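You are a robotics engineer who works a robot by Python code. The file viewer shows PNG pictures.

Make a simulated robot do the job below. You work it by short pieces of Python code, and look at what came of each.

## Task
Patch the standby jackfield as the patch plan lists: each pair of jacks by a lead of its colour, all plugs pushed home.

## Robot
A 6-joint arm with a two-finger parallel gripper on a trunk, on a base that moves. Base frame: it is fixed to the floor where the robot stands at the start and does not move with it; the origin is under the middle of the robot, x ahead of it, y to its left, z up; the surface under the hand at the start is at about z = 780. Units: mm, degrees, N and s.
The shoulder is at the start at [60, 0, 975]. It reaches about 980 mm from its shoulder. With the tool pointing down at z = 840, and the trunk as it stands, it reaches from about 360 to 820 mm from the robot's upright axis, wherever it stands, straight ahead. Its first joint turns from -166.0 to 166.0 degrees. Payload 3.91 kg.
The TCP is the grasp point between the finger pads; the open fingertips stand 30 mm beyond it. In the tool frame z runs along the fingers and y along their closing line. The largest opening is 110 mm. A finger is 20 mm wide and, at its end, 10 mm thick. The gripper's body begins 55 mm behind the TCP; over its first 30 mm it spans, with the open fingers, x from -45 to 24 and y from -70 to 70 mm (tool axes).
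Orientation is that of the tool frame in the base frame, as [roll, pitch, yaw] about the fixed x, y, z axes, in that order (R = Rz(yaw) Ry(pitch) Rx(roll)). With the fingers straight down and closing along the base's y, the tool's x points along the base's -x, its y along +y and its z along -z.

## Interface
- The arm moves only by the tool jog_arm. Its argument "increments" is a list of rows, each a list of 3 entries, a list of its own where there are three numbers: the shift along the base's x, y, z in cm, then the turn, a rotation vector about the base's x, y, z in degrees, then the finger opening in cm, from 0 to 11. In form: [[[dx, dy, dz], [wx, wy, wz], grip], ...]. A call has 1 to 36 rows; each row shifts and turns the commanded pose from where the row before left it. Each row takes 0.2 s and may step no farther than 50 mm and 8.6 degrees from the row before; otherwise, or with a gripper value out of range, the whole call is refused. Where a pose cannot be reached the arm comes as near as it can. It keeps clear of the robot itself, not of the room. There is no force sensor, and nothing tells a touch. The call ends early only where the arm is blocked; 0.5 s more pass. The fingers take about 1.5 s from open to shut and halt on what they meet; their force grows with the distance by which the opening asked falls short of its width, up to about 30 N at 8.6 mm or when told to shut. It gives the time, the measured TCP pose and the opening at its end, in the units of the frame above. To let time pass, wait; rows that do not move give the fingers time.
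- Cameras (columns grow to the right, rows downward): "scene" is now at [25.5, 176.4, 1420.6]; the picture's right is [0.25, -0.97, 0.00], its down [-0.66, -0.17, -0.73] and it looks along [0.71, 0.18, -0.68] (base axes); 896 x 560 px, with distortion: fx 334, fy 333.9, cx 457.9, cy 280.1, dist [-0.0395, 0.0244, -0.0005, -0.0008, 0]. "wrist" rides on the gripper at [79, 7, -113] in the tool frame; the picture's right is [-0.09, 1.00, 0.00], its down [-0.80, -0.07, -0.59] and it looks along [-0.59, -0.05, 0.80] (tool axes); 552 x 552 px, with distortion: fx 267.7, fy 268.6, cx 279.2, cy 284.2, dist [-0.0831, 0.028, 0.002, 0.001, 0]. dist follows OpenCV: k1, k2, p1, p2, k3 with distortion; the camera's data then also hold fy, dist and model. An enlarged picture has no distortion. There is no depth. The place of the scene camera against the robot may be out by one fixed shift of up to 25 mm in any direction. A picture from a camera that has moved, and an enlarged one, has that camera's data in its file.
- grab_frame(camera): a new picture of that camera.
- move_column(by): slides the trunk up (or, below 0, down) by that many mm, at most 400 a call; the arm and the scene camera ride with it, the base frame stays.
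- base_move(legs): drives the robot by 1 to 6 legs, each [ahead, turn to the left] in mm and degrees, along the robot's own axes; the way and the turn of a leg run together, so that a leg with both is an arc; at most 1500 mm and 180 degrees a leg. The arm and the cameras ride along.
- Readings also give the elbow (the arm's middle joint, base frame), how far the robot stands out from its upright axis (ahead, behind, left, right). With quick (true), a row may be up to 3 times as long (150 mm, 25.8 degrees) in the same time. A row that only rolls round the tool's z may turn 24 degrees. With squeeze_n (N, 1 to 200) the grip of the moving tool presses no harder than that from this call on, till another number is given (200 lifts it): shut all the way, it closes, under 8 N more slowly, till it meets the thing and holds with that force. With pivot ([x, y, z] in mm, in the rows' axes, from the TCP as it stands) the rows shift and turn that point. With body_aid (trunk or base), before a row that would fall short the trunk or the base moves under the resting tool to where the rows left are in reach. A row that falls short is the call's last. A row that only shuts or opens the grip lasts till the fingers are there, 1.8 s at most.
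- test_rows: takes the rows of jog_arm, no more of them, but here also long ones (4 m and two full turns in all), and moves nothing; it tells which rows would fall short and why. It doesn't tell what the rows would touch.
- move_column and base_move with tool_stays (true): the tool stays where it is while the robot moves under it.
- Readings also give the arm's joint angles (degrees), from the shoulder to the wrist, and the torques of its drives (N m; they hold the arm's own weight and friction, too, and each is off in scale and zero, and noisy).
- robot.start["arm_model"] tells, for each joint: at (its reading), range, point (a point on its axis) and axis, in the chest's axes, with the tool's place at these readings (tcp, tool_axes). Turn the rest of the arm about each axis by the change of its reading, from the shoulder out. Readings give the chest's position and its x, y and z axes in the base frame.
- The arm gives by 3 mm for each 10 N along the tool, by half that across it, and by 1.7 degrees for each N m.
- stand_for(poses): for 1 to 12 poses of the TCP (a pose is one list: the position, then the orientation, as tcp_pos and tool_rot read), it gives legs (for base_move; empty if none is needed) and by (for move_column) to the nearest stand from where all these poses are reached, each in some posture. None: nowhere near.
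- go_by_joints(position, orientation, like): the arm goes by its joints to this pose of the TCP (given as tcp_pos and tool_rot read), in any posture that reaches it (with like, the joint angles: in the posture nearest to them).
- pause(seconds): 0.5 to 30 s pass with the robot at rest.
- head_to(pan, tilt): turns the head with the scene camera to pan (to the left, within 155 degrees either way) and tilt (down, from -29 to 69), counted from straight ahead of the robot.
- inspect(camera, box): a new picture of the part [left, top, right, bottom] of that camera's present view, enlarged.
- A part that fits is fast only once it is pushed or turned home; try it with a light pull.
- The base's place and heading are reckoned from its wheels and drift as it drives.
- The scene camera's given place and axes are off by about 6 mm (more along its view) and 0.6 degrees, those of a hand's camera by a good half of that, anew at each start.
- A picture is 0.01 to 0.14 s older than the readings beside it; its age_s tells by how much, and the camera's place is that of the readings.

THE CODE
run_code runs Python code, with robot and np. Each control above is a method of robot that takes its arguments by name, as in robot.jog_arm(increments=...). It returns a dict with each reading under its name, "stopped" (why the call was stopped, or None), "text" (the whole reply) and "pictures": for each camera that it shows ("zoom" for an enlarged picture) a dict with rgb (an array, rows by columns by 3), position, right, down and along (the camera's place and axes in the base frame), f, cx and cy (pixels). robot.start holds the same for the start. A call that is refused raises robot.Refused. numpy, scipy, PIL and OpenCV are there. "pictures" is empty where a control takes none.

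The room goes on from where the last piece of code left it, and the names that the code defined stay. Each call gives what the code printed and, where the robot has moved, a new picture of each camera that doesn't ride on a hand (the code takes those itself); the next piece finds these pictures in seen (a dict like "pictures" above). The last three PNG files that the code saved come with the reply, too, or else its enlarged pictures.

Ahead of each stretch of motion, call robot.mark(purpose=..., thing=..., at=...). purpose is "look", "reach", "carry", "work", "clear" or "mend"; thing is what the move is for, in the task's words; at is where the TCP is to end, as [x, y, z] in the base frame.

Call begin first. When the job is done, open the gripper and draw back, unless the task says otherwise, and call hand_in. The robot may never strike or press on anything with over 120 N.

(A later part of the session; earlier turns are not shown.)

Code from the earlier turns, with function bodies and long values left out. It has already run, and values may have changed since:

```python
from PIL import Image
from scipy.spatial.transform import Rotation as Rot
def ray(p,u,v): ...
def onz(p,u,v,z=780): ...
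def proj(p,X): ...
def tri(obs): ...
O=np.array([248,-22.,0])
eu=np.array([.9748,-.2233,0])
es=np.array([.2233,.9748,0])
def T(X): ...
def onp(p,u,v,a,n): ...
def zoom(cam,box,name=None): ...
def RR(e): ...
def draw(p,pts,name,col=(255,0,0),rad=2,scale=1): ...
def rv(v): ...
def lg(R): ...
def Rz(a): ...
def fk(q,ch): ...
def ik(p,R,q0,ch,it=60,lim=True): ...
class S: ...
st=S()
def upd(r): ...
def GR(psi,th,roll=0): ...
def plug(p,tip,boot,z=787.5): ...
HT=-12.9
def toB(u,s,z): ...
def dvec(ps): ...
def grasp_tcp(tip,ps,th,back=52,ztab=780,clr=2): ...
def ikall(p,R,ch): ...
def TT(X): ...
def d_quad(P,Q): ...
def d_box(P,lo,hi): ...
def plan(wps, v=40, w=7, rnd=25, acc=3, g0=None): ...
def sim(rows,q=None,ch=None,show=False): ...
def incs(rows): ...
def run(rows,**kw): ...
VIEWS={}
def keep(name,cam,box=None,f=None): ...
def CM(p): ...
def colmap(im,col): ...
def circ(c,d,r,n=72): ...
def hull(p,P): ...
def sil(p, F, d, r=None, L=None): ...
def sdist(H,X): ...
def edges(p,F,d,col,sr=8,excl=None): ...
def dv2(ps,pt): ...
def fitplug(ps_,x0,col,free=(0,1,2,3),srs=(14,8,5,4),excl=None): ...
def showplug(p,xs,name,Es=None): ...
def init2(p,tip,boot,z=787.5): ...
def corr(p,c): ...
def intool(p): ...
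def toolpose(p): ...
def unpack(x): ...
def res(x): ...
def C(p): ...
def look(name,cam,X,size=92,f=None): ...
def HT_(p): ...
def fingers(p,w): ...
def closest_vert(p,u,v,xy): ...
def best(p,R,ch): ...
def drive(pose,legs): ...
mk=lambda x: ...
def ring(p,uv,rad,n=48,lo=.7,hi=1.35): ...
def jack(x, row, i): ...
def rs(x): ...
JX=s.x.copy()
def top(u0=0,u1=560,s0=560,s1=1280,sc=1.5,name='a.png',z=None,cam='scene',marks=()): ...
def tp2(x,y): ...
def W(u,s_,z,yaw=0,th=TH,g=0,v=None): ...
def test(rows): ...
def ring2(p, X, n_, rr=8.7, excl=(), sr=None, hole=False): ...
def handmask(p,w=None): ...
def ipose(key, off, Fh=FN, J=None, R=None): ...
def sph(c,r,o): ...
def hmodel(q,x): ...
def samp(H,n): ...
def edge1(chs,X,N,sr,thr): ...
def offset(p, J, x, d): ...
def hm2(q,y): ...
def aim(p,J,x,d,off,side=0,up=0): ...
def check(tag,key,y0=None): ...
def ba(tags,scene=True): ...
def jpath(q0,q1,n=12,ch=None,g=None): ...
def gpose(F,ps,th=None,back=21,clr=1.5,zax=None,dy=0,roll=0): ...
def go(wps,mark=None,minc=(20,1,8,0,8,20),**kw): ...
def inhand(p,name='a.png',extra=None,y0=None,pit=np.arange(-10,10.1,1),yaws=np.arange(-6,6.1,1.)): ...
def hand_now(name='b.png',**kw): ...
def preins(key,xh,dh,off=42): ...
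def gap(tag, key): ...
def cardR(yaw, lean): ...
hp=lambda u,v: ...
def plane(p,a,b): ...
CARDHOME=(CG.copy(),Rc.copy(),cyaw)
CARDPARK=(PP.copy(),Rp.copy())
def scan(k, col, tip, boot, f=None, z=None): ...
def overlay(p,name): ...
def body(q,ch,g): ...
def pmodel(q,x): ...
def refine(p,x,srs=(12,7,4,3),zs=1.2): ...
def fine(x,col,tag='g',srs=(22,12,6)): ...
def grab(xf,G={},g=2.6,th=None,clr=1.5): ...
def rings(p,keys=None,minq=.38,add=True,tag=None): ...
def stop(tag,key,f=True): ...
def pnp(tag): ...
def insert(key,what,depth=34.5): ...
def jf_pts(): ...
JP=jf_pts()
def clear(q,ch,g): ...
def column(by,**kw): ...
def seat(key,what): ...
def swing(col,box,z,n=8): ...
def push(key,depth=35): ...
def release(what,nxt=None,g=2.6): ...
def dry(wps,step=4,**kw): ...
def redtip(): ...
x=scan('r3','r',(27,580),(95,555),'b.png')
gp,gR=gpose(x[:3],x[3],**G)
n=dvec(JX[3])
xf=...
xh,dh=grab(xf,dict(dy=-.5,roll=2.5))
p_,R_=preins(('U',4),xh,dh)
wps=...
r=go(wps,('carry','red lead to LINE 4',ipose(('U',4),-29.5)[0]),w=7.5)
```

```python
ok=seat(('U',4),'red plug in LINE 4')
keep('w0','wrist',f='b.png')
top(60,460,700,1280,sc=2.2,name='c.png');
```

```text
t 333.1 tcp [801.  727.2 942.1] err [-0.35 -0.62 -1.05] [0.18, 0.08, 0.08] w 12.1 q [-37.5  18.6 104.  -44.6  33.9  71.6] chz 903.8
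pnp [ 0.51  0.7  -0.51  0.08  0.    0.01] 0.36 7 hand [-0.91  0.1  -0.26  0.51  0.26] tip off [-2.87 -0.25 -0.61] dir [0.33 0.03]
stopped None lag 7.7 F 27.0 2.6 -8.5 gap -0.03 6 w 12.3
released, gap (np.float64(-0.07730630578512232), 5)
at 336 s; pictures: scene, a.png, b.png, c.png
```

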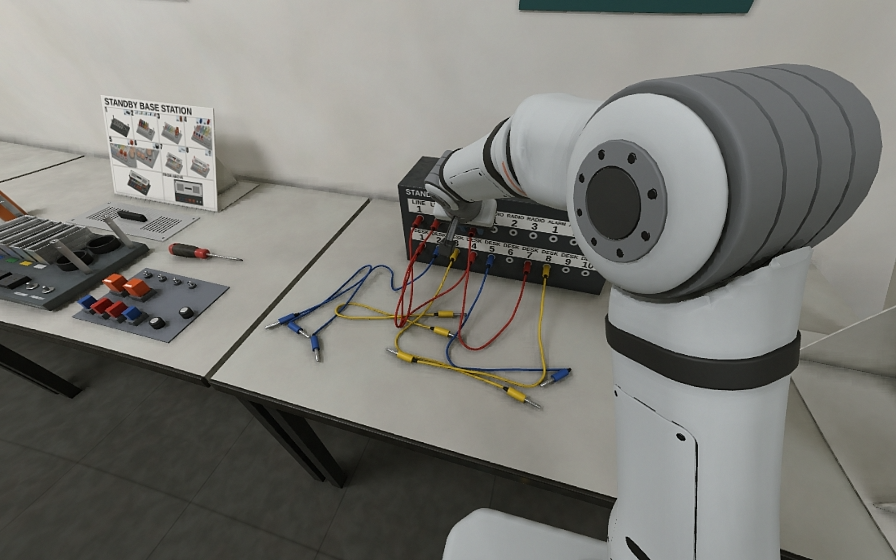

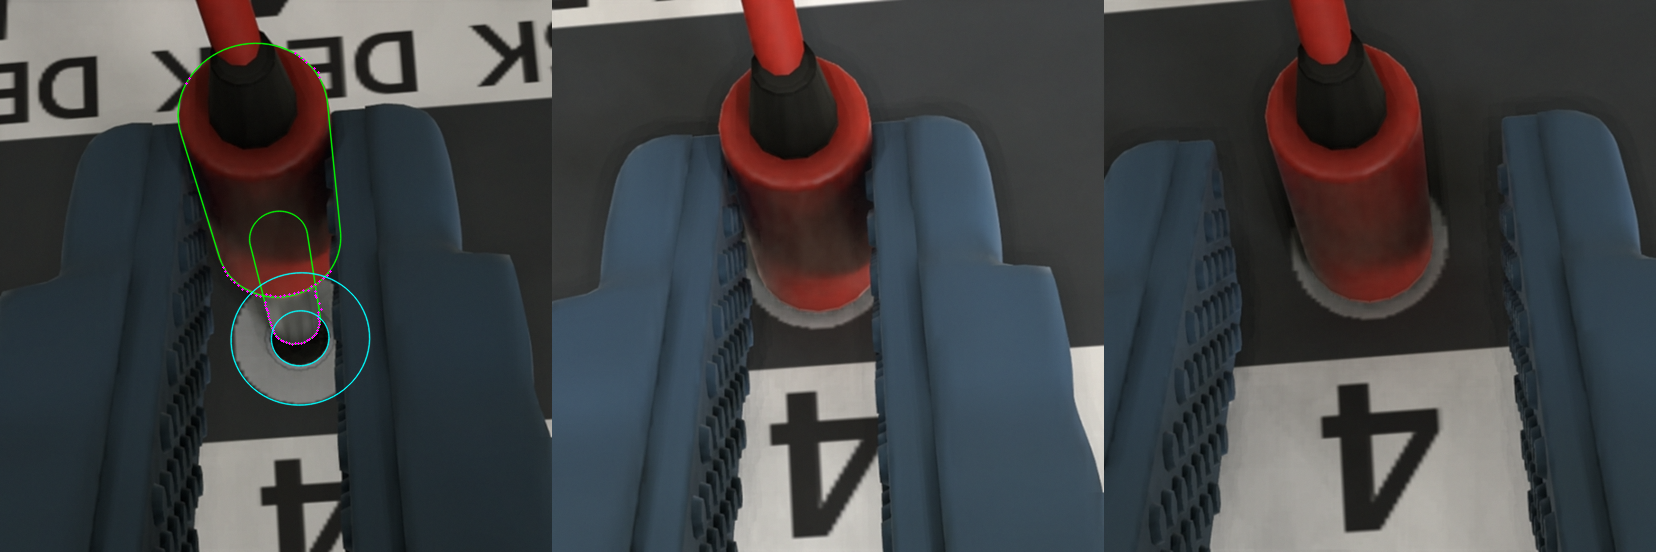

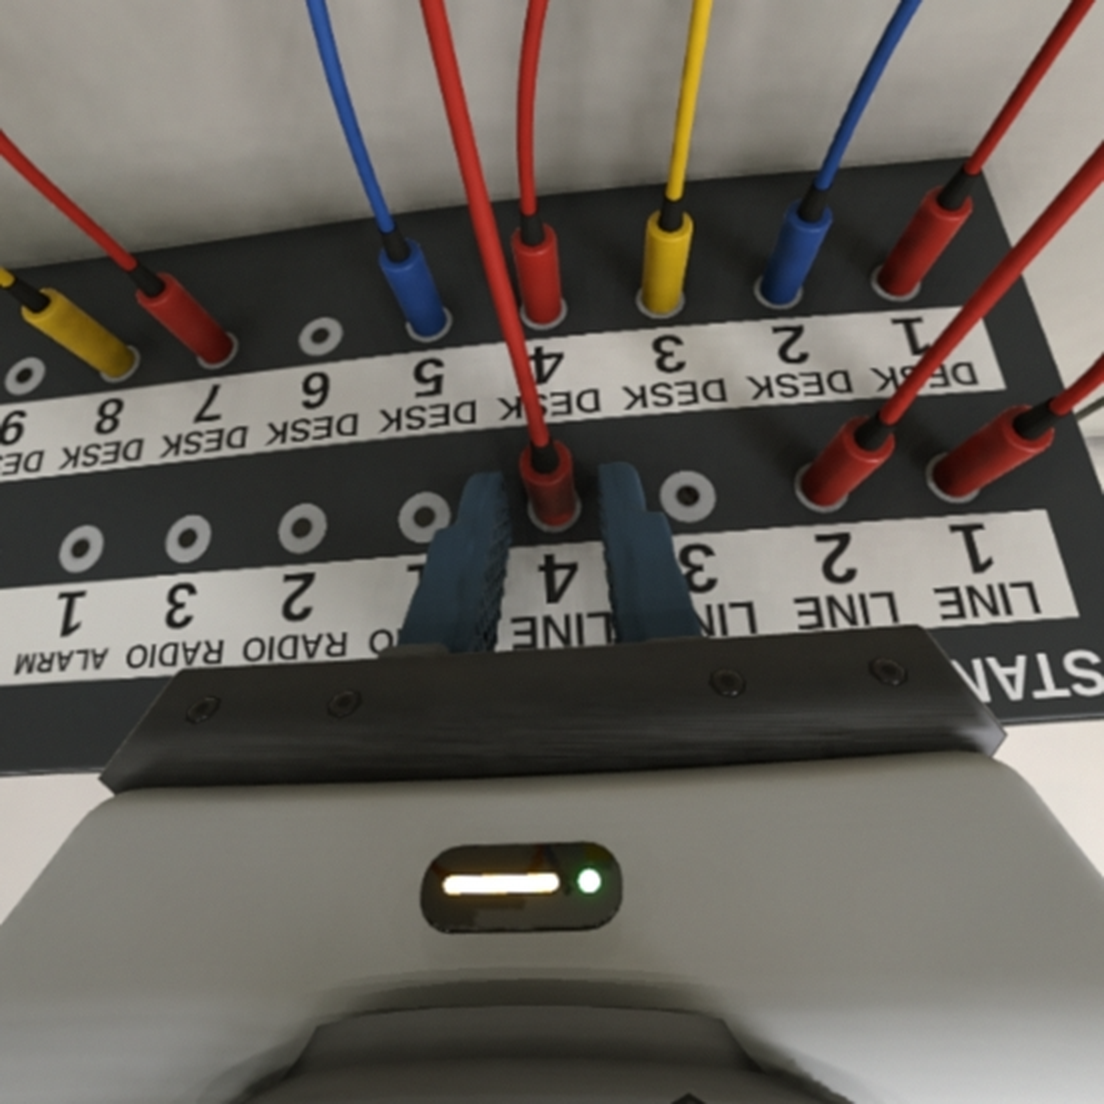

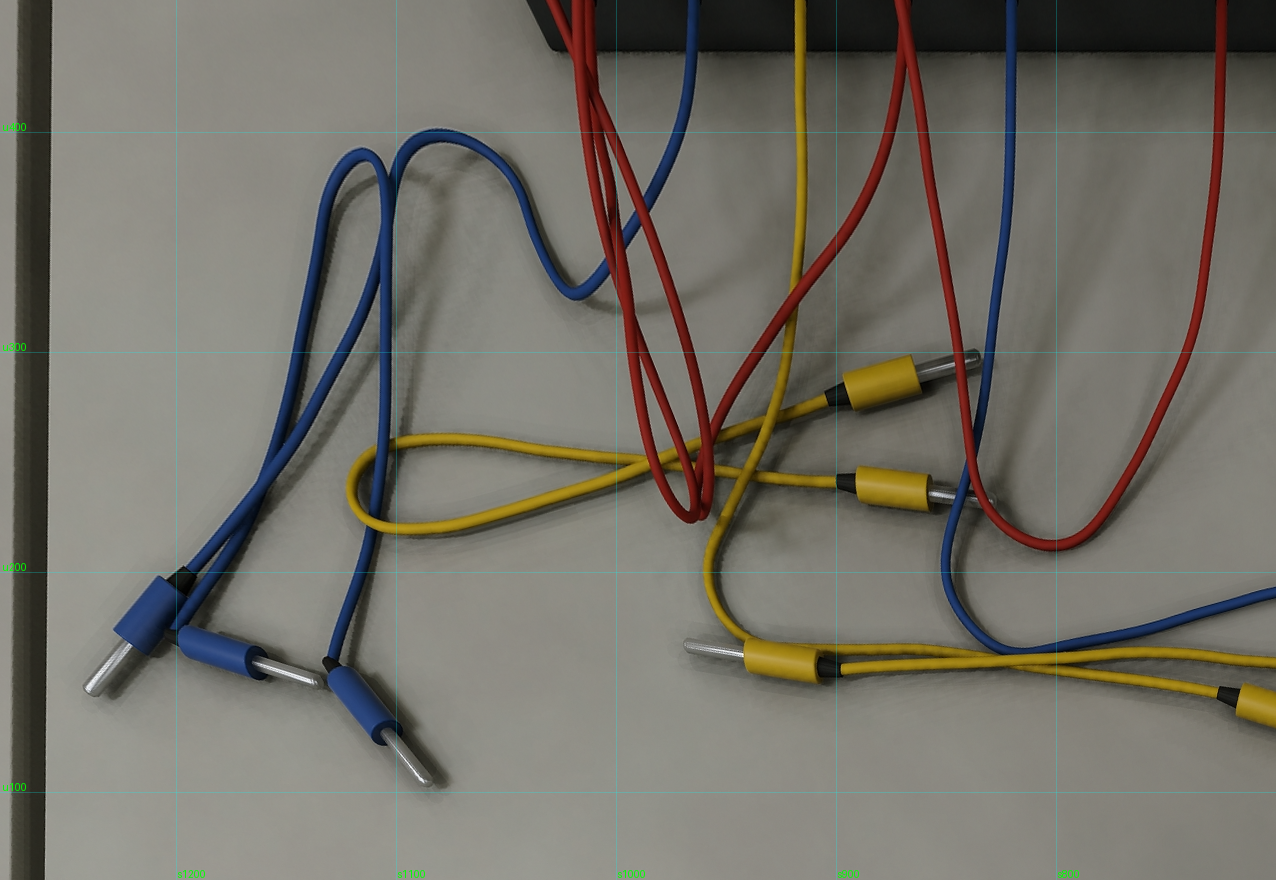

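```python
b1=scan('b1','b',(148,1133),(171,1203),'a.png');b2=scan('b2','b',(102,1084),(160,1131),'b.png');b5=scan('b5','b',(143,1240),(199,1193),'c.png')
for k,x in(('b1',b1),('b2',b2),('b5',b5)):
    for th in(38,30):
        gp,gR=gpose(x[:3],x[3],th=th);q=best(gp,gR,st.ch);print(k,th,T(gp).round(0),T(gp-205*gR[:,2]).round(0),None if q is None else q.round(0))
```

```text
b1 [ 156.3 1160.4  788.5] -107.6 m 0.28 98
b2 [ 125.2 1101.8  788.5] -140.9 m 0.83 105
b5 [ 165.5 1217.3  788.5] 140.3 m 0.17 80
b1 38 [ 166. 1191.  813.] [ 204. 1311.  975.] None
b1 30 [ 165. 1186.  814.] [ 196. 1284.  992.] None
b2 38 [ 150. 1122.  813.] [ 248. 1201.  975.] [ -58.   72.   27.   14.  117. -157.]
b2 30 [ 146. 1119.  814.] [ 226. 1184.  992.] [ -59.   62.   44.   11.  102. -159.]
b5 38 [ 190. 1197.  813.] [ 287. 1117.  975.] [ -52.   58.   55.   41.   70. -102.]
b5 30 [ 187. 1200.  814.] [ 265. 1134.  992.] [-54.  57.  53.  32.  70. -96.]
at 336 s; pictures: a.png, b.png, c.png
```

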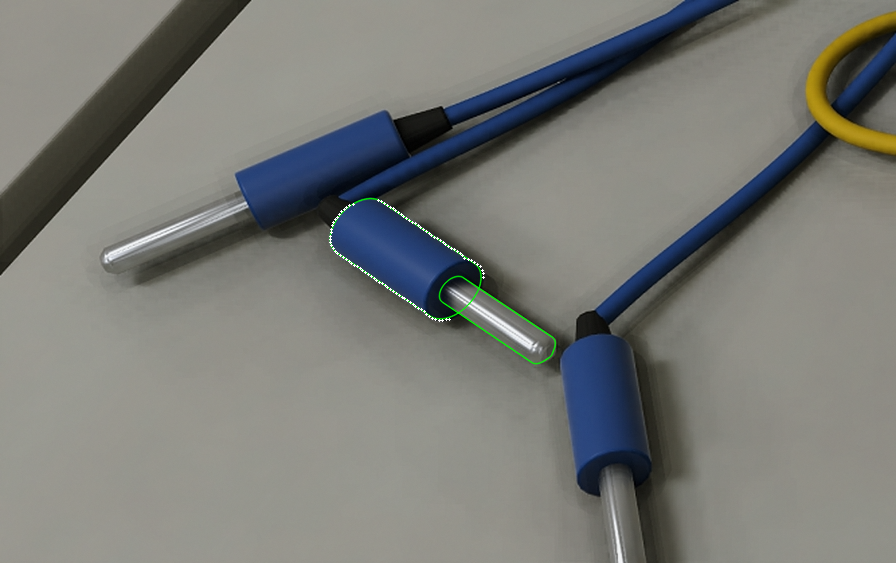

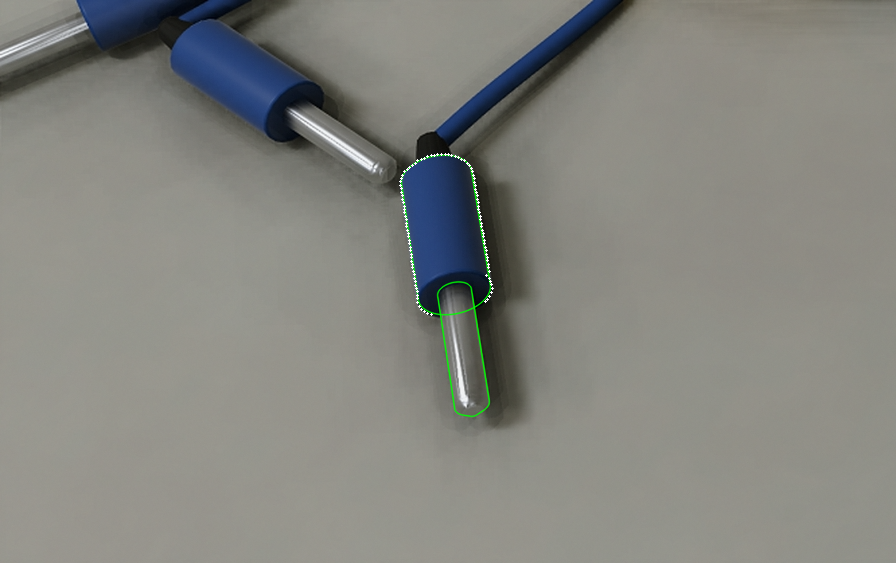

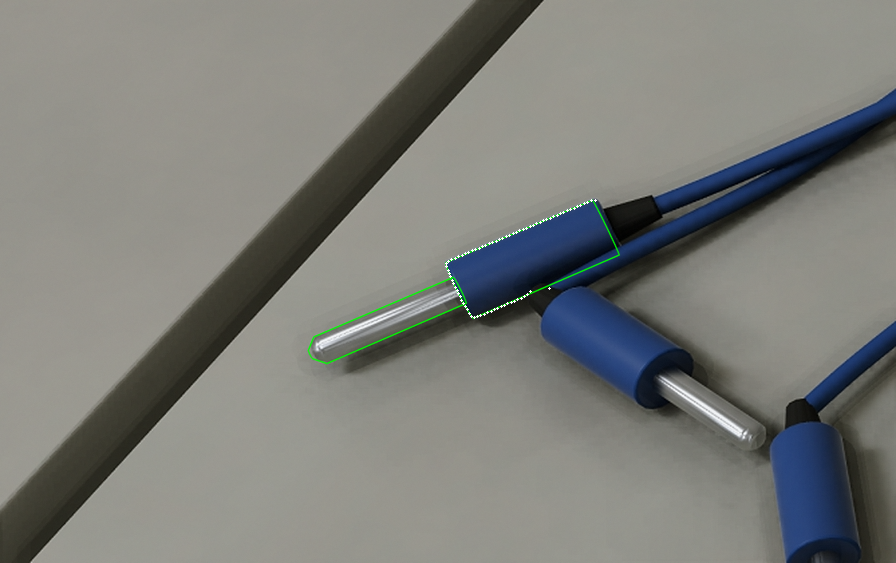

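```python
print(st.r['text'])
def pose6(p,R): return [float(v) for v in p]+[float(v) for v in Rot.from_matrix(R).as_euler('xyz',degrees=True)]
P=[pose6(*gpose(b1[:3],b1[3])),pose6(*ipose(('L',10),-30)),pose6(*ipose(('U',5),-30)),pose6(*CARDPARK),pose6(*CARDHOME[:2])]
print(robot.stand_for(poses=P)['text'])
print(T([*st.base[:2],0]),st.base[2]-HT)
```

```text
t: 335.9
tcp_pos: [832.9, 722.1, 943.8]
tool_rot: [179.9, 38.5, 166.3]
grip_width: 26.3
joint angles: [-35.5, 22.0, 0.0, 98.6, -41.8, 34.4, 67.4]
joint torques: [-1.11, -26.48, 0.32, -7.68, -0.47, -0.17, 0.0]
elbow: [398.0, 615.0, 1259.8]
joints allow a turn about the tool's z of: [100.0, -240.0]
trunk travel left (down, up): [-327.0, 283.0]
robot x, y, heading: [169.5, 548.2, -11.6]
stands out: [640.0, 260.0, 362.0, 263.0]
chest position: [172.7, 552.6, 903.5]
chest axes: [[0.9795, -0.2014, -0.0002], [0.2014, 0.9795, -0.0001], [0.0002, 0.0001, 1.0]]
head pan, tilt: [14.4, 43.0]
legs: [[0.0, -90.0], [-150.0, 0.0], [0.0, 90.0]]
by: 100.0
[-203.85  538.3     0.  ] 1.3000000000000007
at 336 s; pictures: scene
```

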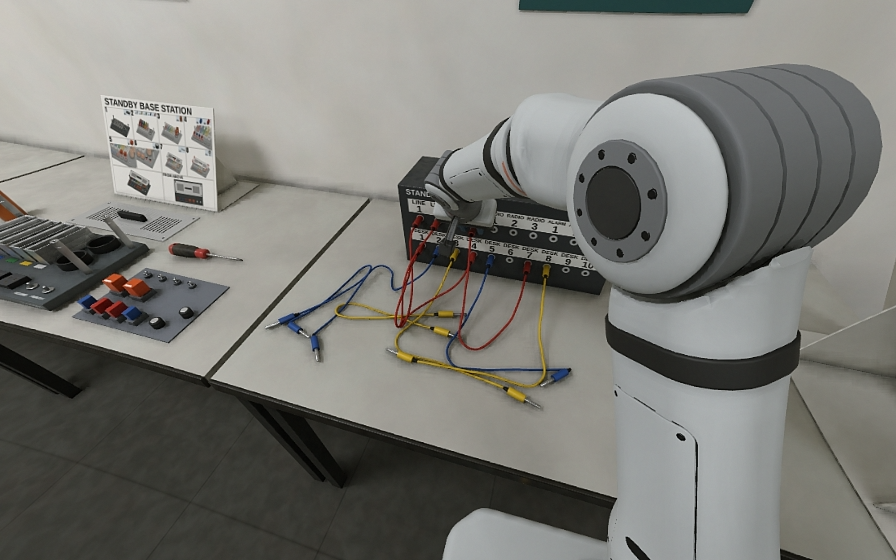

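```python
def chest(u,s_,h,z): 
    Rr=rv(np.array([0,0,np.radians(h+HT)]));return (toB(u,s_,z)+Rr@np.array([2.3,4.8,0]),Rr)
y6=np.r_[toB(290,861,788.5),HT-75,0]
poses={'b1':gpose(b1[:3],b1[3]),'b5':gpose(b5[:3],b5[3]),'y6':gpose(y6[:3],y6[3]),'L9':ipose(('L',9),40),'L10':ipose(('L',10),40),'L9h':ipose(('L',9),-30),'U5':ipose(('U',5),0),'U8':ipose(('U',8),0),'U10':ipose(('U',10),0),'park':CARDPARK,'home':CARDHOME[:2]}
for s_ in(660,700,750):
    for z in(830,904,960):
        ch=chest(-204,s_,1.3,z);print('s',s_,'z',z)
        print('   '+' | '.join(k+' '+(lambda q:'None' if q is None else str(q.round(0).astype(int).tolist()))(best(*P_,ch)) for k,P_ in poses.items()))
```

```text
s 660 z 830
   b1 [-60, 59, 42, -7, 117, 168] | b5 [-45, 39, 80, 41, 70, -111] | y6 [-40, 26, 102, -35, 74, 133] | L9 [6, 0, 129, 11, 13, -14] | L10 [13, 1, 128, 27, 15, -35] | L9h [5, 9, 118, 8, 15, -10] | U5 [-19, 4, 111, -25, 31, 38] | U8 [-1, 0, 115, -4, 27, 5] | U10 [11, 1, 115, 13, 28, -20] | park [50, 23, 70, -20, 66, -44] | home [18, 21, 74, -6, 113, 77]
s 660 z 904
   b1 [-60, 62, 48, -7, 108, 169] | b5 [-45, 44, 83, 43, 64, -117] | y6 [-40, 32, 105, -37, 67, 139] | L9 [6, 8, 134, 90, 3, -93] | L10 [13, 8, 133, 84, 7, -93] | L9h [5, 16, 123, 30, 4, -33] | U5 [-19, 8, 118, -37, 21, 52] | U8 [-1, 5, 123, -7, 15, 8] | U10 [11, 6, 122, 22, 16, -29] | park [50, 24, 81, -22, 55, -39] | home [18, 22, 84, -6, 102, 78]
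s 660 z 960
   b1 [-60, 65, 49, -7, 103, 170] | b5 [-45, 48, 84, 45, 60, -122] | y6 [-40, 38, 106, -39, 61, 143] | L9 [6, 15, 137, 166, 10, -169] | L10 [13, 16, 136, 143, 11, -153] | L9h [5, 22, 125, 157, 5, -160] | U5 [-19, 13, 122, -56, 15, 72] | U8 [-1, 10, 127, -17, 6, 19] | U10 [11, 11, 126, 45, 9, -53] | park [50, 26, 87, -25, 48, -35] | home [18, 24, 90, -6, 94, 79]
s 700 z 830
   b1 [-59, 51, 58, -8, 109, 168] | b5 [-42, 35, 87, 41, 69, -115] | y6 [-37, 23, 107, -37, 71, 132] | L9 [12, 1, 128, 26, 15, -33] | L10 [19, 2, 127, 36, 18, -49] | L9h [10, 10, 117, 19, 16, -26] | U5 [-14, 2, 113, -20, 29, 30] | U8 [5, 0, 115, 4, 27, -6] | U10 [17, 2, 113, 20, 29, -30] | park [52, 29, 62, -19, 68, -47] | home [22, 23, 71, -8, 113, 73]
s 700 z 904
   b1 [-59, 55, 62, -8, 101, 169] | b5 [-42, 40, 90, 43, 63, -122] | y6 [-37, 30, 110, -39, 63, 139] | L9 [12, 8, 133, 84, 6, -93] | L10 [19, 10, 132, 80, 11, -93] | L9h [10, 16, 122, 53, 7, -60] | U5 [-14, 7, 120, -31, 19, 42] | U8 [5, 5, 122, 8, 15, -10] | U10 [17, 7, 120, 31, 19, -42] | park [52, 29, 73, -21, 57, -43] | home [22, 23, 81, -8, 103, 75]
s 700 z 960
   b1 [-59, 59, 63, -7, 96, 170] | b5 [-42, 45, 91, 46, 59, -126] | y6 [-37, 36, 111, -42, 58, 144] | L9 [12, 16, 136, 145, 11, -154] | L10 [19, 17, 134, 126, 13, -140] | L9h [10, 23, 124, 129, 7, -136] | U5 [-14, 12, 124, -53, 12, 65] | U8 [5, 10, 127, 20, 6, -22] | U10 [17, 12, 124, 53, 12, -65] | park [52, 30, 80, -23, 50, -39] | home [22, 25, 87, -7, 95, 76]
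s 750 z 830
   b1 [-57, 43, 71, -9, 102, 167] | b5 [-39, 30, 95, 41, 69, -120] | y6 [-32, 19, 113, -39, 67, 130] | L9 [20, 2, 126, 38, 18, -51] | L10 [26, 4, 124, 43, 22, -61] | L9h [17, 11, 115, 30, 19, -41] | U5 [-7, 1, 115, -11, 27, 17] | U8 [12, 1, 114, 14, 28, -21] | U10 [24, 4, 111, 26, 32, -40] | park [55, 37, 48, -17, 72, -52] | home [27, 26, 66, -10, 114, 68]
s 750 z 904
   b1 [-57, 48, 75, -9, 94, 168] | b5 [-39, 36, 98, 43, 62, -127] | y6 [-32, 27, 116, -43, 60, 138] | L9 [20, 10, 131, 79, 11, -94] | L10 [26, 12, 129, 75, 15, -94] | L9h [17, 18, 120, 60, 11, -72] | U5 [-7, 5, 122, -19, 16, 25] | U8 [12, 6, 122, 23, 17, -31] | U10 [24, 9, 118, 38, 22, -54] | park [55, 35, 62, -19, 60, -48] | home [27, 26, 77, -10, 103, 70]
s 750 z 960
   b1 [-57, 52, 76, -9, 89, 169] | b5 [-39, 42, 99, 46, 58, -132] | y6 [-32, 33, 117, -46, 54, 144] | L9 [20, 17, 134, 123, 13, -139] | L10 [26, 19, 131, 109, 16, -129] | L9h [17, 24, 122, 107, 10, -119] | U5 [-7, 11, 126, -41, 8, 48] | U8 [12, 11, 126, 46, 9, -54] | U10 [24, 14, 121, 57, 16, -73] | park [55, 36, 69, -21, 53, -45] | home [27, 28, 83, -10, 96, 71]
at 336 s; pictures: none, as the robot has not moved
```

```python
n=dvec(JX[3])
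wps=[(st.cp+[0,0,24]-n*10,st.cR,2.6,18),W(325,875,1015,-6,34,2.8),W(260,960,1030,-30,30,2.8)]
r=go(wps,('clear','red plug in LINE 4',toB(260,960,1030)))
def panelshots(tag):
    out={}
    for k in(('U',4),('U',7),('U',9),('L',6),('L',9)):
        p=look('t','scene',jack(JX,*k),70);o=rings(p,add=False)
        for kk,v in o.items(): out.setdefault(kk,[]).append((p,v[0]))
    return out
A0=panelshots('A0');print({k:len(v) for k,v in A0.items()})
for k,v in A0.items():
    p,uv=v[0];print(k,((proj(C(p),jack(JX,*k))[0]-uv)*650/p['f']).round(2))
pl0={k:scan(k,c,a,b) for k,c,a,b in(('b2','b',(102,1084),(160,1131)),('yL3','y',(125,657),(146,727)),('yL8','y',(167,968),(156,897)))}
```

```text
rows 10 ikerr 0.0 maxdq 6.8 min|j6| 34.4 clear [360.   9.  43. 143. 156. 279.] at [2 0 0 0 0 0] endq [-55.  23.  80. -31.  77.  93.]
every row is in reach ... 
t 338.4 tcp [ 714.3  855.1 1029.4] err [-1.52 -0.65 -0.6 ] [0.07, 0.07, -0.4] w 27.6 q [-54.9  23.5  79.9 -30.8  76.7  93.8] chz 903.5
{}
b2 [ 125.2 1101.9  788.5] -140.9 m 0.79 105
yL3 [131.  687.  788.5] -107.0 m 0.87 104
yL8 [159.9 938.  788.5] 80.4 m 0.37 81
at 338 s; pictures: scene, 933_zoom.png, 935_zoom.png, 937_zoom.png
```

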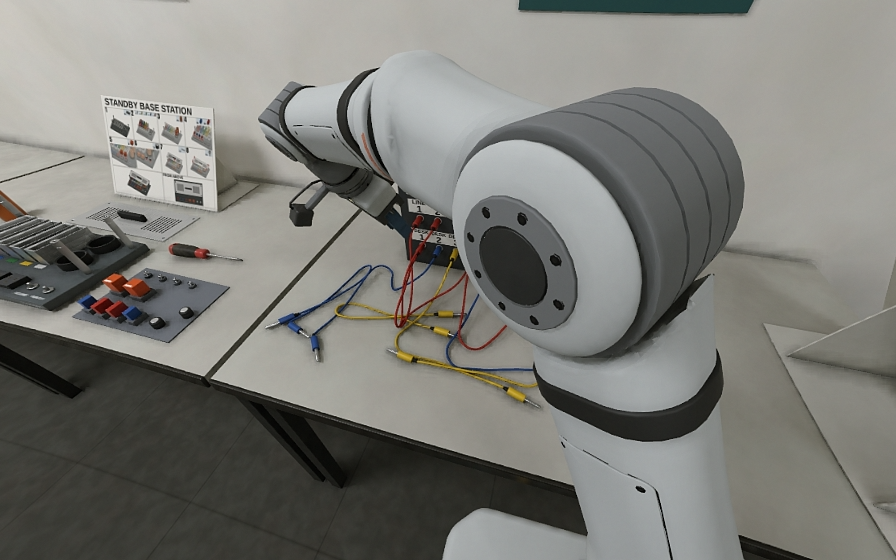

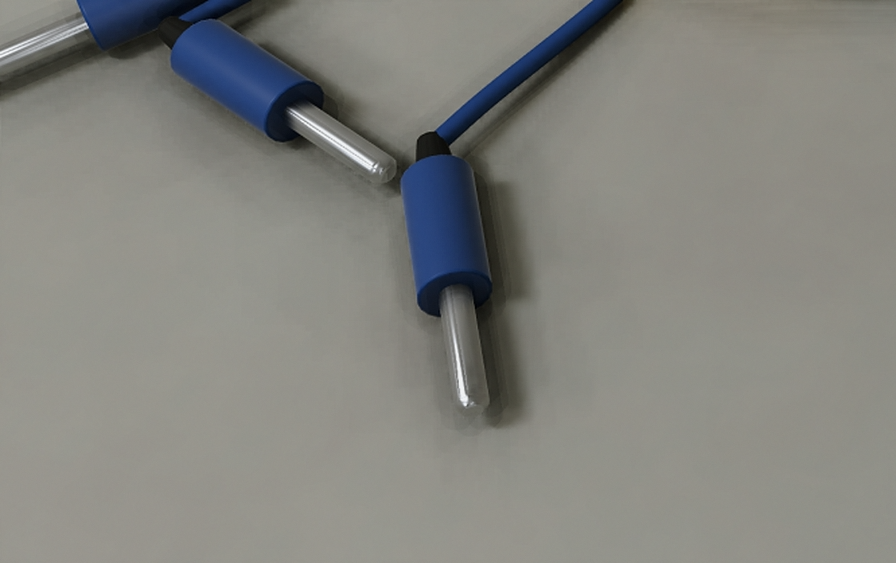

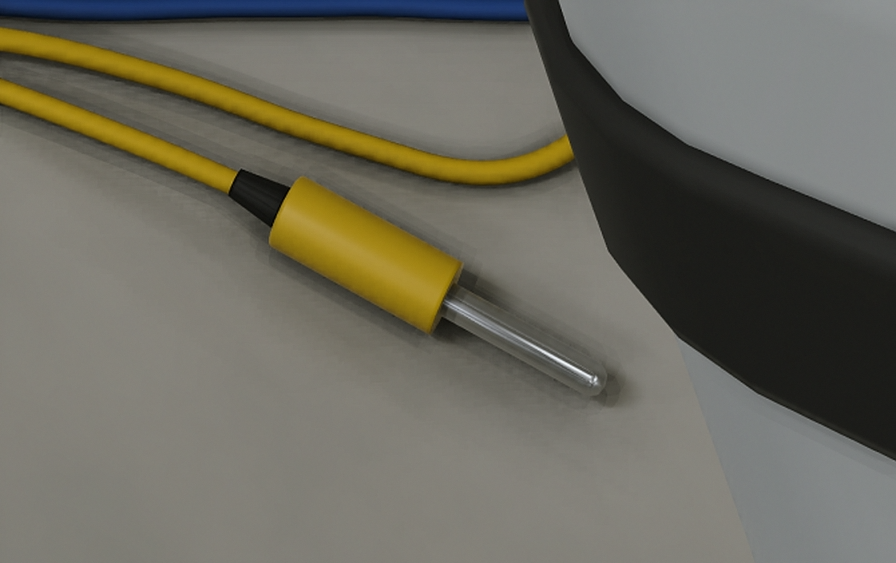

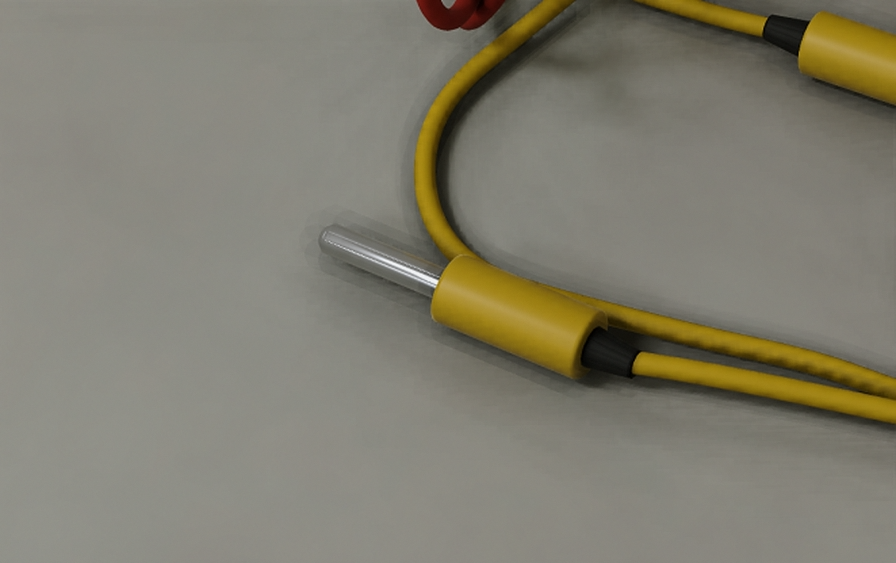

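```python
keep('wb0','wrist')
gp,gR=gpose(b1[:3],b1[3])
robot.mark(purpose='reach',thing='plug of the loose blue lead',at=gp.tolist())
r=robot.base_move(legs=[[0,90],[160,0],[0,-90]],tool_stays=True);print(r['text']);upd(r)
print(st.p-st.cp,np.degrees(lg(st.R@st.cR.T)),T([*st.base[:2],0]),st.base[2]-HT)
keep('wb1','wrist')
Image.fromarray(np.hstack([VIEWS['wb0']['rgb'],VIEWS['wb1']['rgb']])).save('a.png')
```

```text
t: 367.7
tcp_pos: [717.9, 852.3, 1028.2]
tool_rot: [-179.8, 29.9, 136.4]
grip_width: 27.6
joint angles: [-43.3, 7.5, 0.0, 102.0, -31.9, 66.1, 87.7]
joint torques: [-0.95, -19.03, 0.58, -7.95, -0.55, 0.13, -0.01]
elbow: [337.4, 732.5, 1297.0]
trunk travel left (down, up): [-329.0, 281.0]
robot x, y, heading: [203.4, 697.8, -11.3]
stands out: [507.0, 260.0, 371.0, 263.0]
chest position: [201.6, 696.1, 903.9]
chest axes: [[0.9804, -0.1968, 0.0], [0.1968, 0.9804, -0.0001], [0.0, 0.0001, 1.0]]
head pan, tilt: [14.4, 43.0]
[ 2.08 -3.45 -1.8 ] [-0.06  0.19 -0.8 ] [-204.21  691.7     0.  ] 1.5999999999999996
at 368 s; pictures: scene, a.png
```

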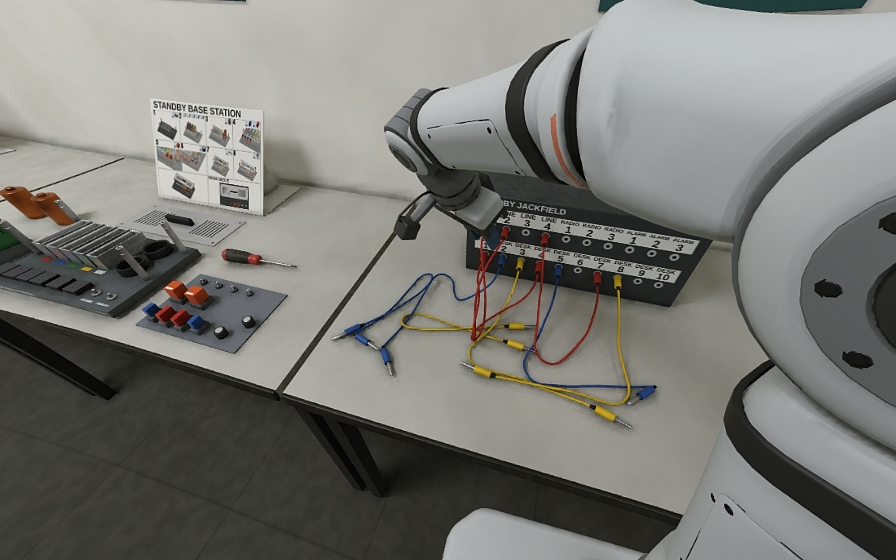

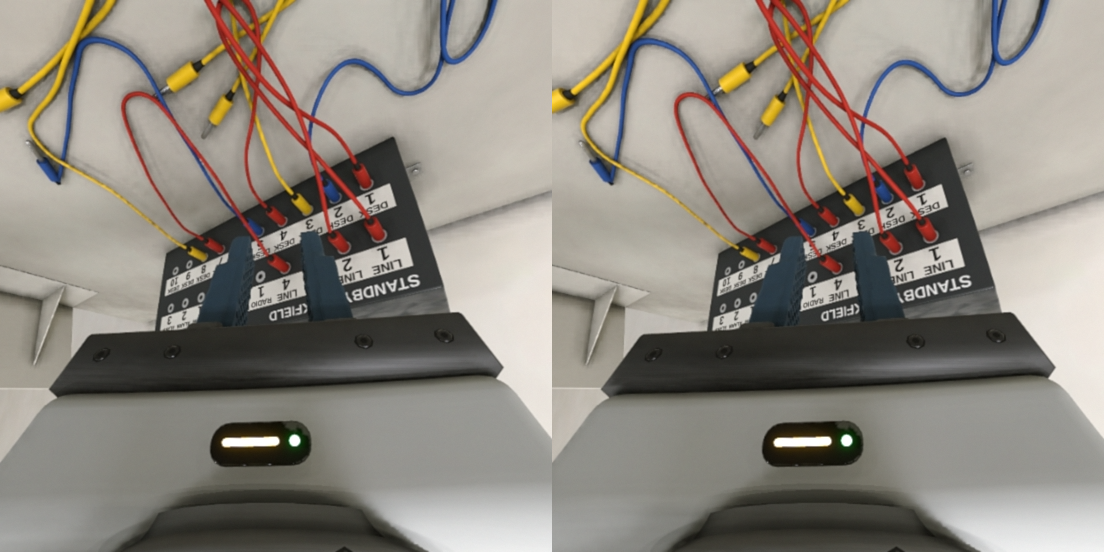

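```python
pl1={k:scan(k,c,a,b) for k,c,a,b in(('b2','b',(102,1084),(160,1131)),('yL3','y',(125,657),(146,727)),('yL8','y',(167,968),(156,897)))}
for k in pl1: print(k,(T(pl1[k][:3])-T(pl0[k][:3])).round(2),round(pl1[k][3]-pl0[k][3],2))
A1=panelshots('A1');print({k:len(v) for k,v in A1.items()})
n=dvec(JX[3])
for k,v in sorted(A1.items()):
    p,uv=v[0];X=jack(JX,*k);print(k,(T(onz(C(p),*uv,X[2]))-T(X)).round(2))
p=look('t','scene',jack(JX,'U',7),120);draw(C(p),[jack(JX,r_,i) for r_ in'LU' for i in range(3,11)],'a.png')
```

```text
b2 [ 127.  1106.6  788.5] -160.4 m 1.07 39
yL3 [132.8 682.4 788.5] -107.4 m 1.0 102
yL8 [164.8 936.5 788.5] 79.6 m 0.57 68
b2 [1.73 4.77 0.  ] -19.55
yL3 [ 1.73 -4.67  0.  ] -0.38
yL8 [ 4.89 -1.5   0.  ] -0.79
{('U', 6): 2, ('U', 9): 3, ('L', 9): 1, ('L', 10): 1}
('L', 9) [ 6.59 -7.32  0.  ]
('L', 10) [ 6.2 -7.5  0. ]
('U', 6) [ 8.2 -6.5  0. ]
('U', 9) [ 7.36 -7.32  0.  ]
at 368 s; pictures: a.png
```

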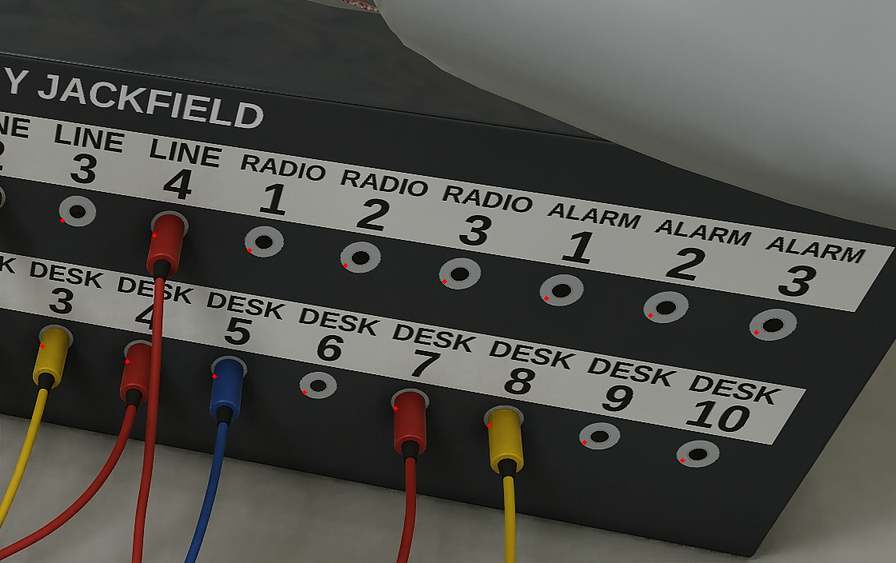

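```python
def shiftworld(du,ds,dth,about=(435,750)):
    global O,eu,es,HT,JX,JP,CARDPARK,CARDHOME
    c=toB(*about,0);Rr=rv(np.array([0,0,np.radians(dth)]));t=du*eu+ds*es;f=lambda X:(np.array(X)-c)@Rr.T+c+t
    O=f(O);eu=Rr@eu;es=Rr@es;HT+=dth;JX=JX.copy();JX[:3]=f(JX[:3]);JX[3]+=dth;JP=f(JP)
    CARDPARK=(f(CARDPARK[0]),Rr@CARDPARK[1]);CARDHOME=(f(CARDHOME[0]),Rr@CARDHOME[1],CARDHOME[2])
print(JP.shape,T(JP[0]),O)
PT0={k:np.r_[T(v[:3]),v[3]-HT] for k,v in pl0.items()};PT0['b1']=np.r_[T(b1[:3]),b1[3]-HT];PT0['b5']=np.r_[T(b5[:3]),b5[3]-HT]
shiftworld(7,-6.5,-.5)
def rescan(k,col,x):
    x0=np.r_[toB(*x[:3]),x[3]+HT,0];p=C(look('t','scene',x0[:3],56));y,E,m=fitplug([p],x0,col,free=(0,1,3),srs=(16,9,5,4));print(k,(T(y[:3])-x[:3]).round(2),round(y[3]-HT-x[3],2),round(m,2),len(E[0]));return y
pl1={k:rescan(k,'b' if k[0]=='b' else 'y',PT0[k]) for k in PT0}
A1=panelshots('A1')
for k,v in sorted(A1.items()):
    p,uv=v[0];X=jack(JX,*k);print(k,(T(onz(C(p),*uv,X[2]))-T(X)).round(2))
# the same from the hand camera
for k in(('U',5),('L',4),('U',1)):
    p=look('t','wrist',jack(JX,*k),120);o=rings(p,add=False)
    for kk,v in o.items(): X=jack(JX,*kk);print('wrist',kk,(T(onz(C(p),*v[0],X[2]))-T(X)).round(2))
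p=look('t','wrist',jack(JX,'U',5),200);draw(C(p),[jack(JX,r_,i) for r_ in'LU' for i in range(1,11)],'a.png')
```

```text
(253, 3) [435.04 546.05 785.  ] [248. -22.   0.]
b2 [-4.14  0.7   0.  ] 0.23 0.59 106
yL3 [-4.76 -0.93  0.  ] 0.14 0.99 104
yL8 [-4.21  0.6   0.  ] 0.25 0.61 84
b1 [-4.1   0.83  0.  ] 0.05 0.36 104
b5 [-3.55  0.12  0.  ] 0.08 0.18 89
('L', 6) [ 0.21 -0.02  0.  ]
('L', 9) [ 0.64 -0.9   0.  ]
('L', 10) [ 0.53 -0.96  0.  ]
('U', 3) [0.8  0.56 0.  ]
('U', 5) [1.01 0.09 0.  ]
('U', 6) [1.11 0.02 0.  ]
('U', 7) [ 1.32 -0.46  0.  ]
('U', 8) [ 1.44 -0.71  0.  ]
('U', 9) [ 1.56 -0.99  0.  ]
('U', 10) [ 1.56 -1.09  0.  ]
wrist ('U', 5) [-4.44  0.83  0.  ]
wrist ('U', 5) [-4.41  0.81  0.  ]
at 368 s; pictures: a.png
```

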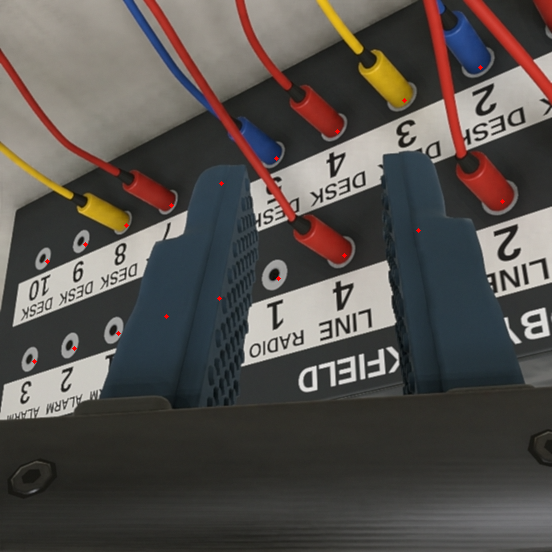

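```python
shiftworld(-4.3,.4,.0)
pl1={k:rescan(k,'b' if k[0]=='b' else 'y',PT0[k]) for k in PT0}
p=look('t','wrist',jack(JX,'U',5),120);o=rings(p,add=False)
for kk,v in o.items(): X=jack(JX,*kk);print('wrist',kk,(T(onz(C(p),*v[0],X[2]))-T(X)).round(2))
st.cp=st.p.copy();st.cR=st.R.copy()
print(robot.test_rows(increments=[[[0,0,0],[0,0,0],2.8]])['text'])
x=pl1['b1'];gp,gR=gpose(x[:3],x[3]);print(best(gp,gR,st.ch))
wps=[W(215,1100,980,-72,34,2.8),(gp+[0,0,70],gR,2.8,30),(gp+[0,0,30],gR,2.8,16)]
rows=dry(wps,step=2,w=7.8);test(rows)
```

```text
b2 [0.11 0.4  0.  ] 0.25 0.56 106
yL3 [-0.42 -1.34  0.  ] 0.2 0.96 104
yL8 [ 0.1 -0.   0. ] -0.3 0.53 90
b1 [0.27 0.52 0.  ] 0.09 0.35 103
b5 [ 0.81 -0.25  0.  ] 0.13 0.24 90
wrist ('U', 5) [-0.09  0.42  0.  ]
every row is in reach
[-58.33  57.51  55.92  -7.61 103.83 168.6 ]
rows 16 ikerr 0.0 maxdq 8.3 min|j6| 66.1 clear [499. 146. 173.  33.  83. 416.] at [ 0  0  2 15 15  0] endq [-58.  56.  55.  -8. 107. 168.]
0 [ 256.  969. 1026.] [-44.   9. 101. -32.  67.  91.] 0.0
2 [ 244. 1008. 1012.] [-49.  15.  95. -32.  76. 105.] 0.0
4 [ 228. 1059.  994.] [-53.  25.  84. -29.  87. 121.] 0.0
6 [ 212. 1104.  973.] [-56.  34.  74. -25.  96. 134.] 0.0
8 [ 197. 1134.  944.] [-57.  41.  67. -20. 102. 145.] 0.0
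10 [ 181. 1164.  912.] [-58.  48.  59. -14. 107. 157.] 0.0
12 [ 169. 1186.  880.] [-58.  53.  54.  -9. 110. 166.] 0.0
14 [ 166. 1190.  852.] [-58.  55.  54.  -8. 108. 168.] 0.0
every row is in reach ...
at 368 s; pictures: scene, 996_zoom.png, 998_zoom.png, 1000_zoom.png
```

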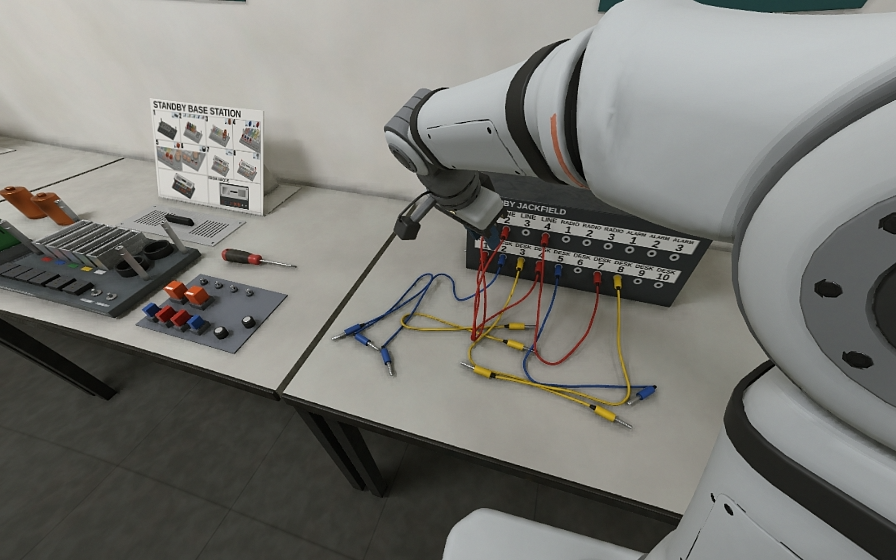

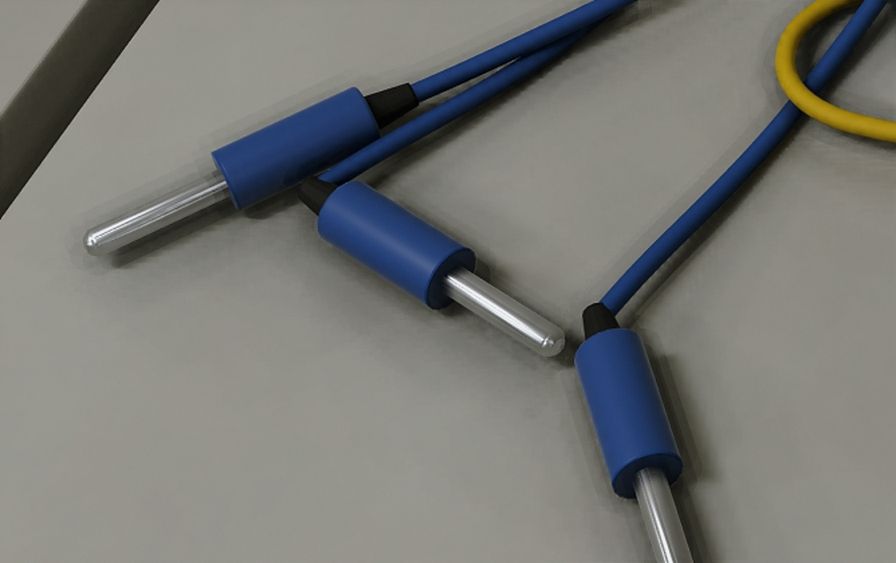

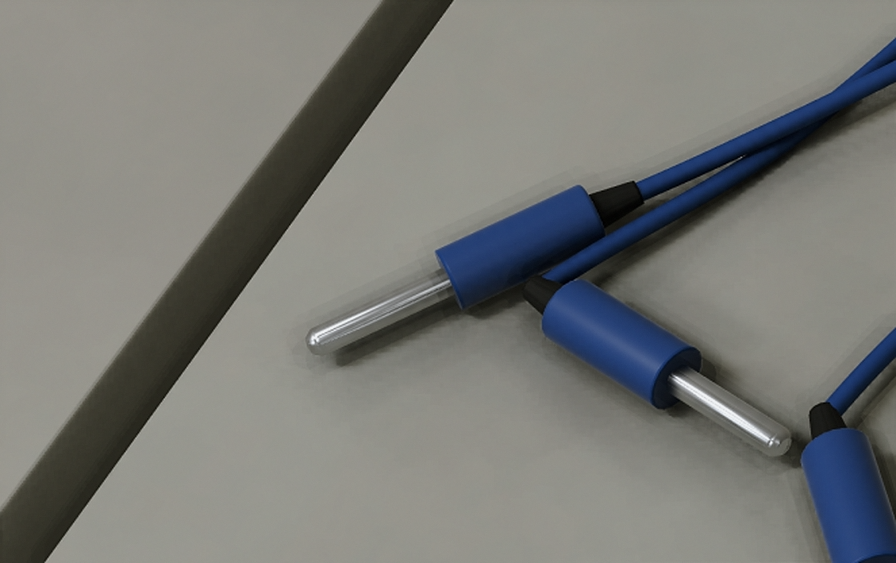

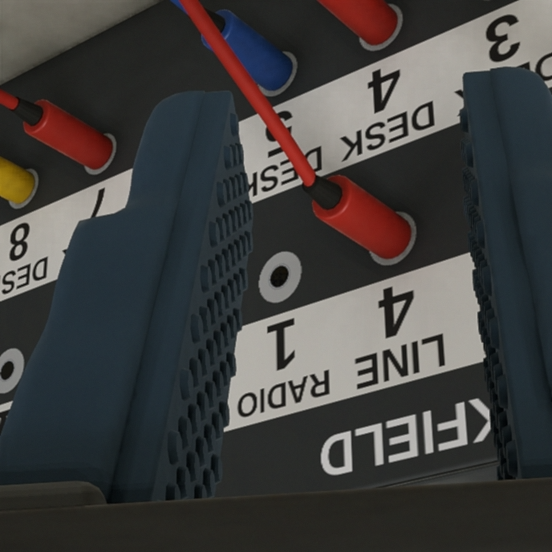

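```python
r=go(wps,('reach','plug of the loose blue lead',gp),w=7.8)
if r:
    xf=fine(x,'b');keep('w0','wrist',f='b.png')
```

```text
rows 16 ikerr 0.0 maxdq 8.3 min|j6| 66.1 clear [499. 146. 173.  33.  83. 416.] at [ 0  0  2 15 15  0] endq [-58.  56.  55.  -8. 107. 168.]
every row is in reach ... 
t 371.2 tcp [ 681.5 1095.7  843.8] err [ 0.08 -1.04  0.73] [-0.09, 0.05, 0.05] w 27.6 q [-58.4  55.6  54.7  -7.8 107.  168.3] chz 903.9
plug [ 156.12 1164.74  789.26] -107.9 pitch -0.3 shift [ 0.42  3.8   0.76 -0.32 -0.35] track [-0.42  1.03  1.1 ]
at 371 s; pictures: scene, a.png, b.png
```

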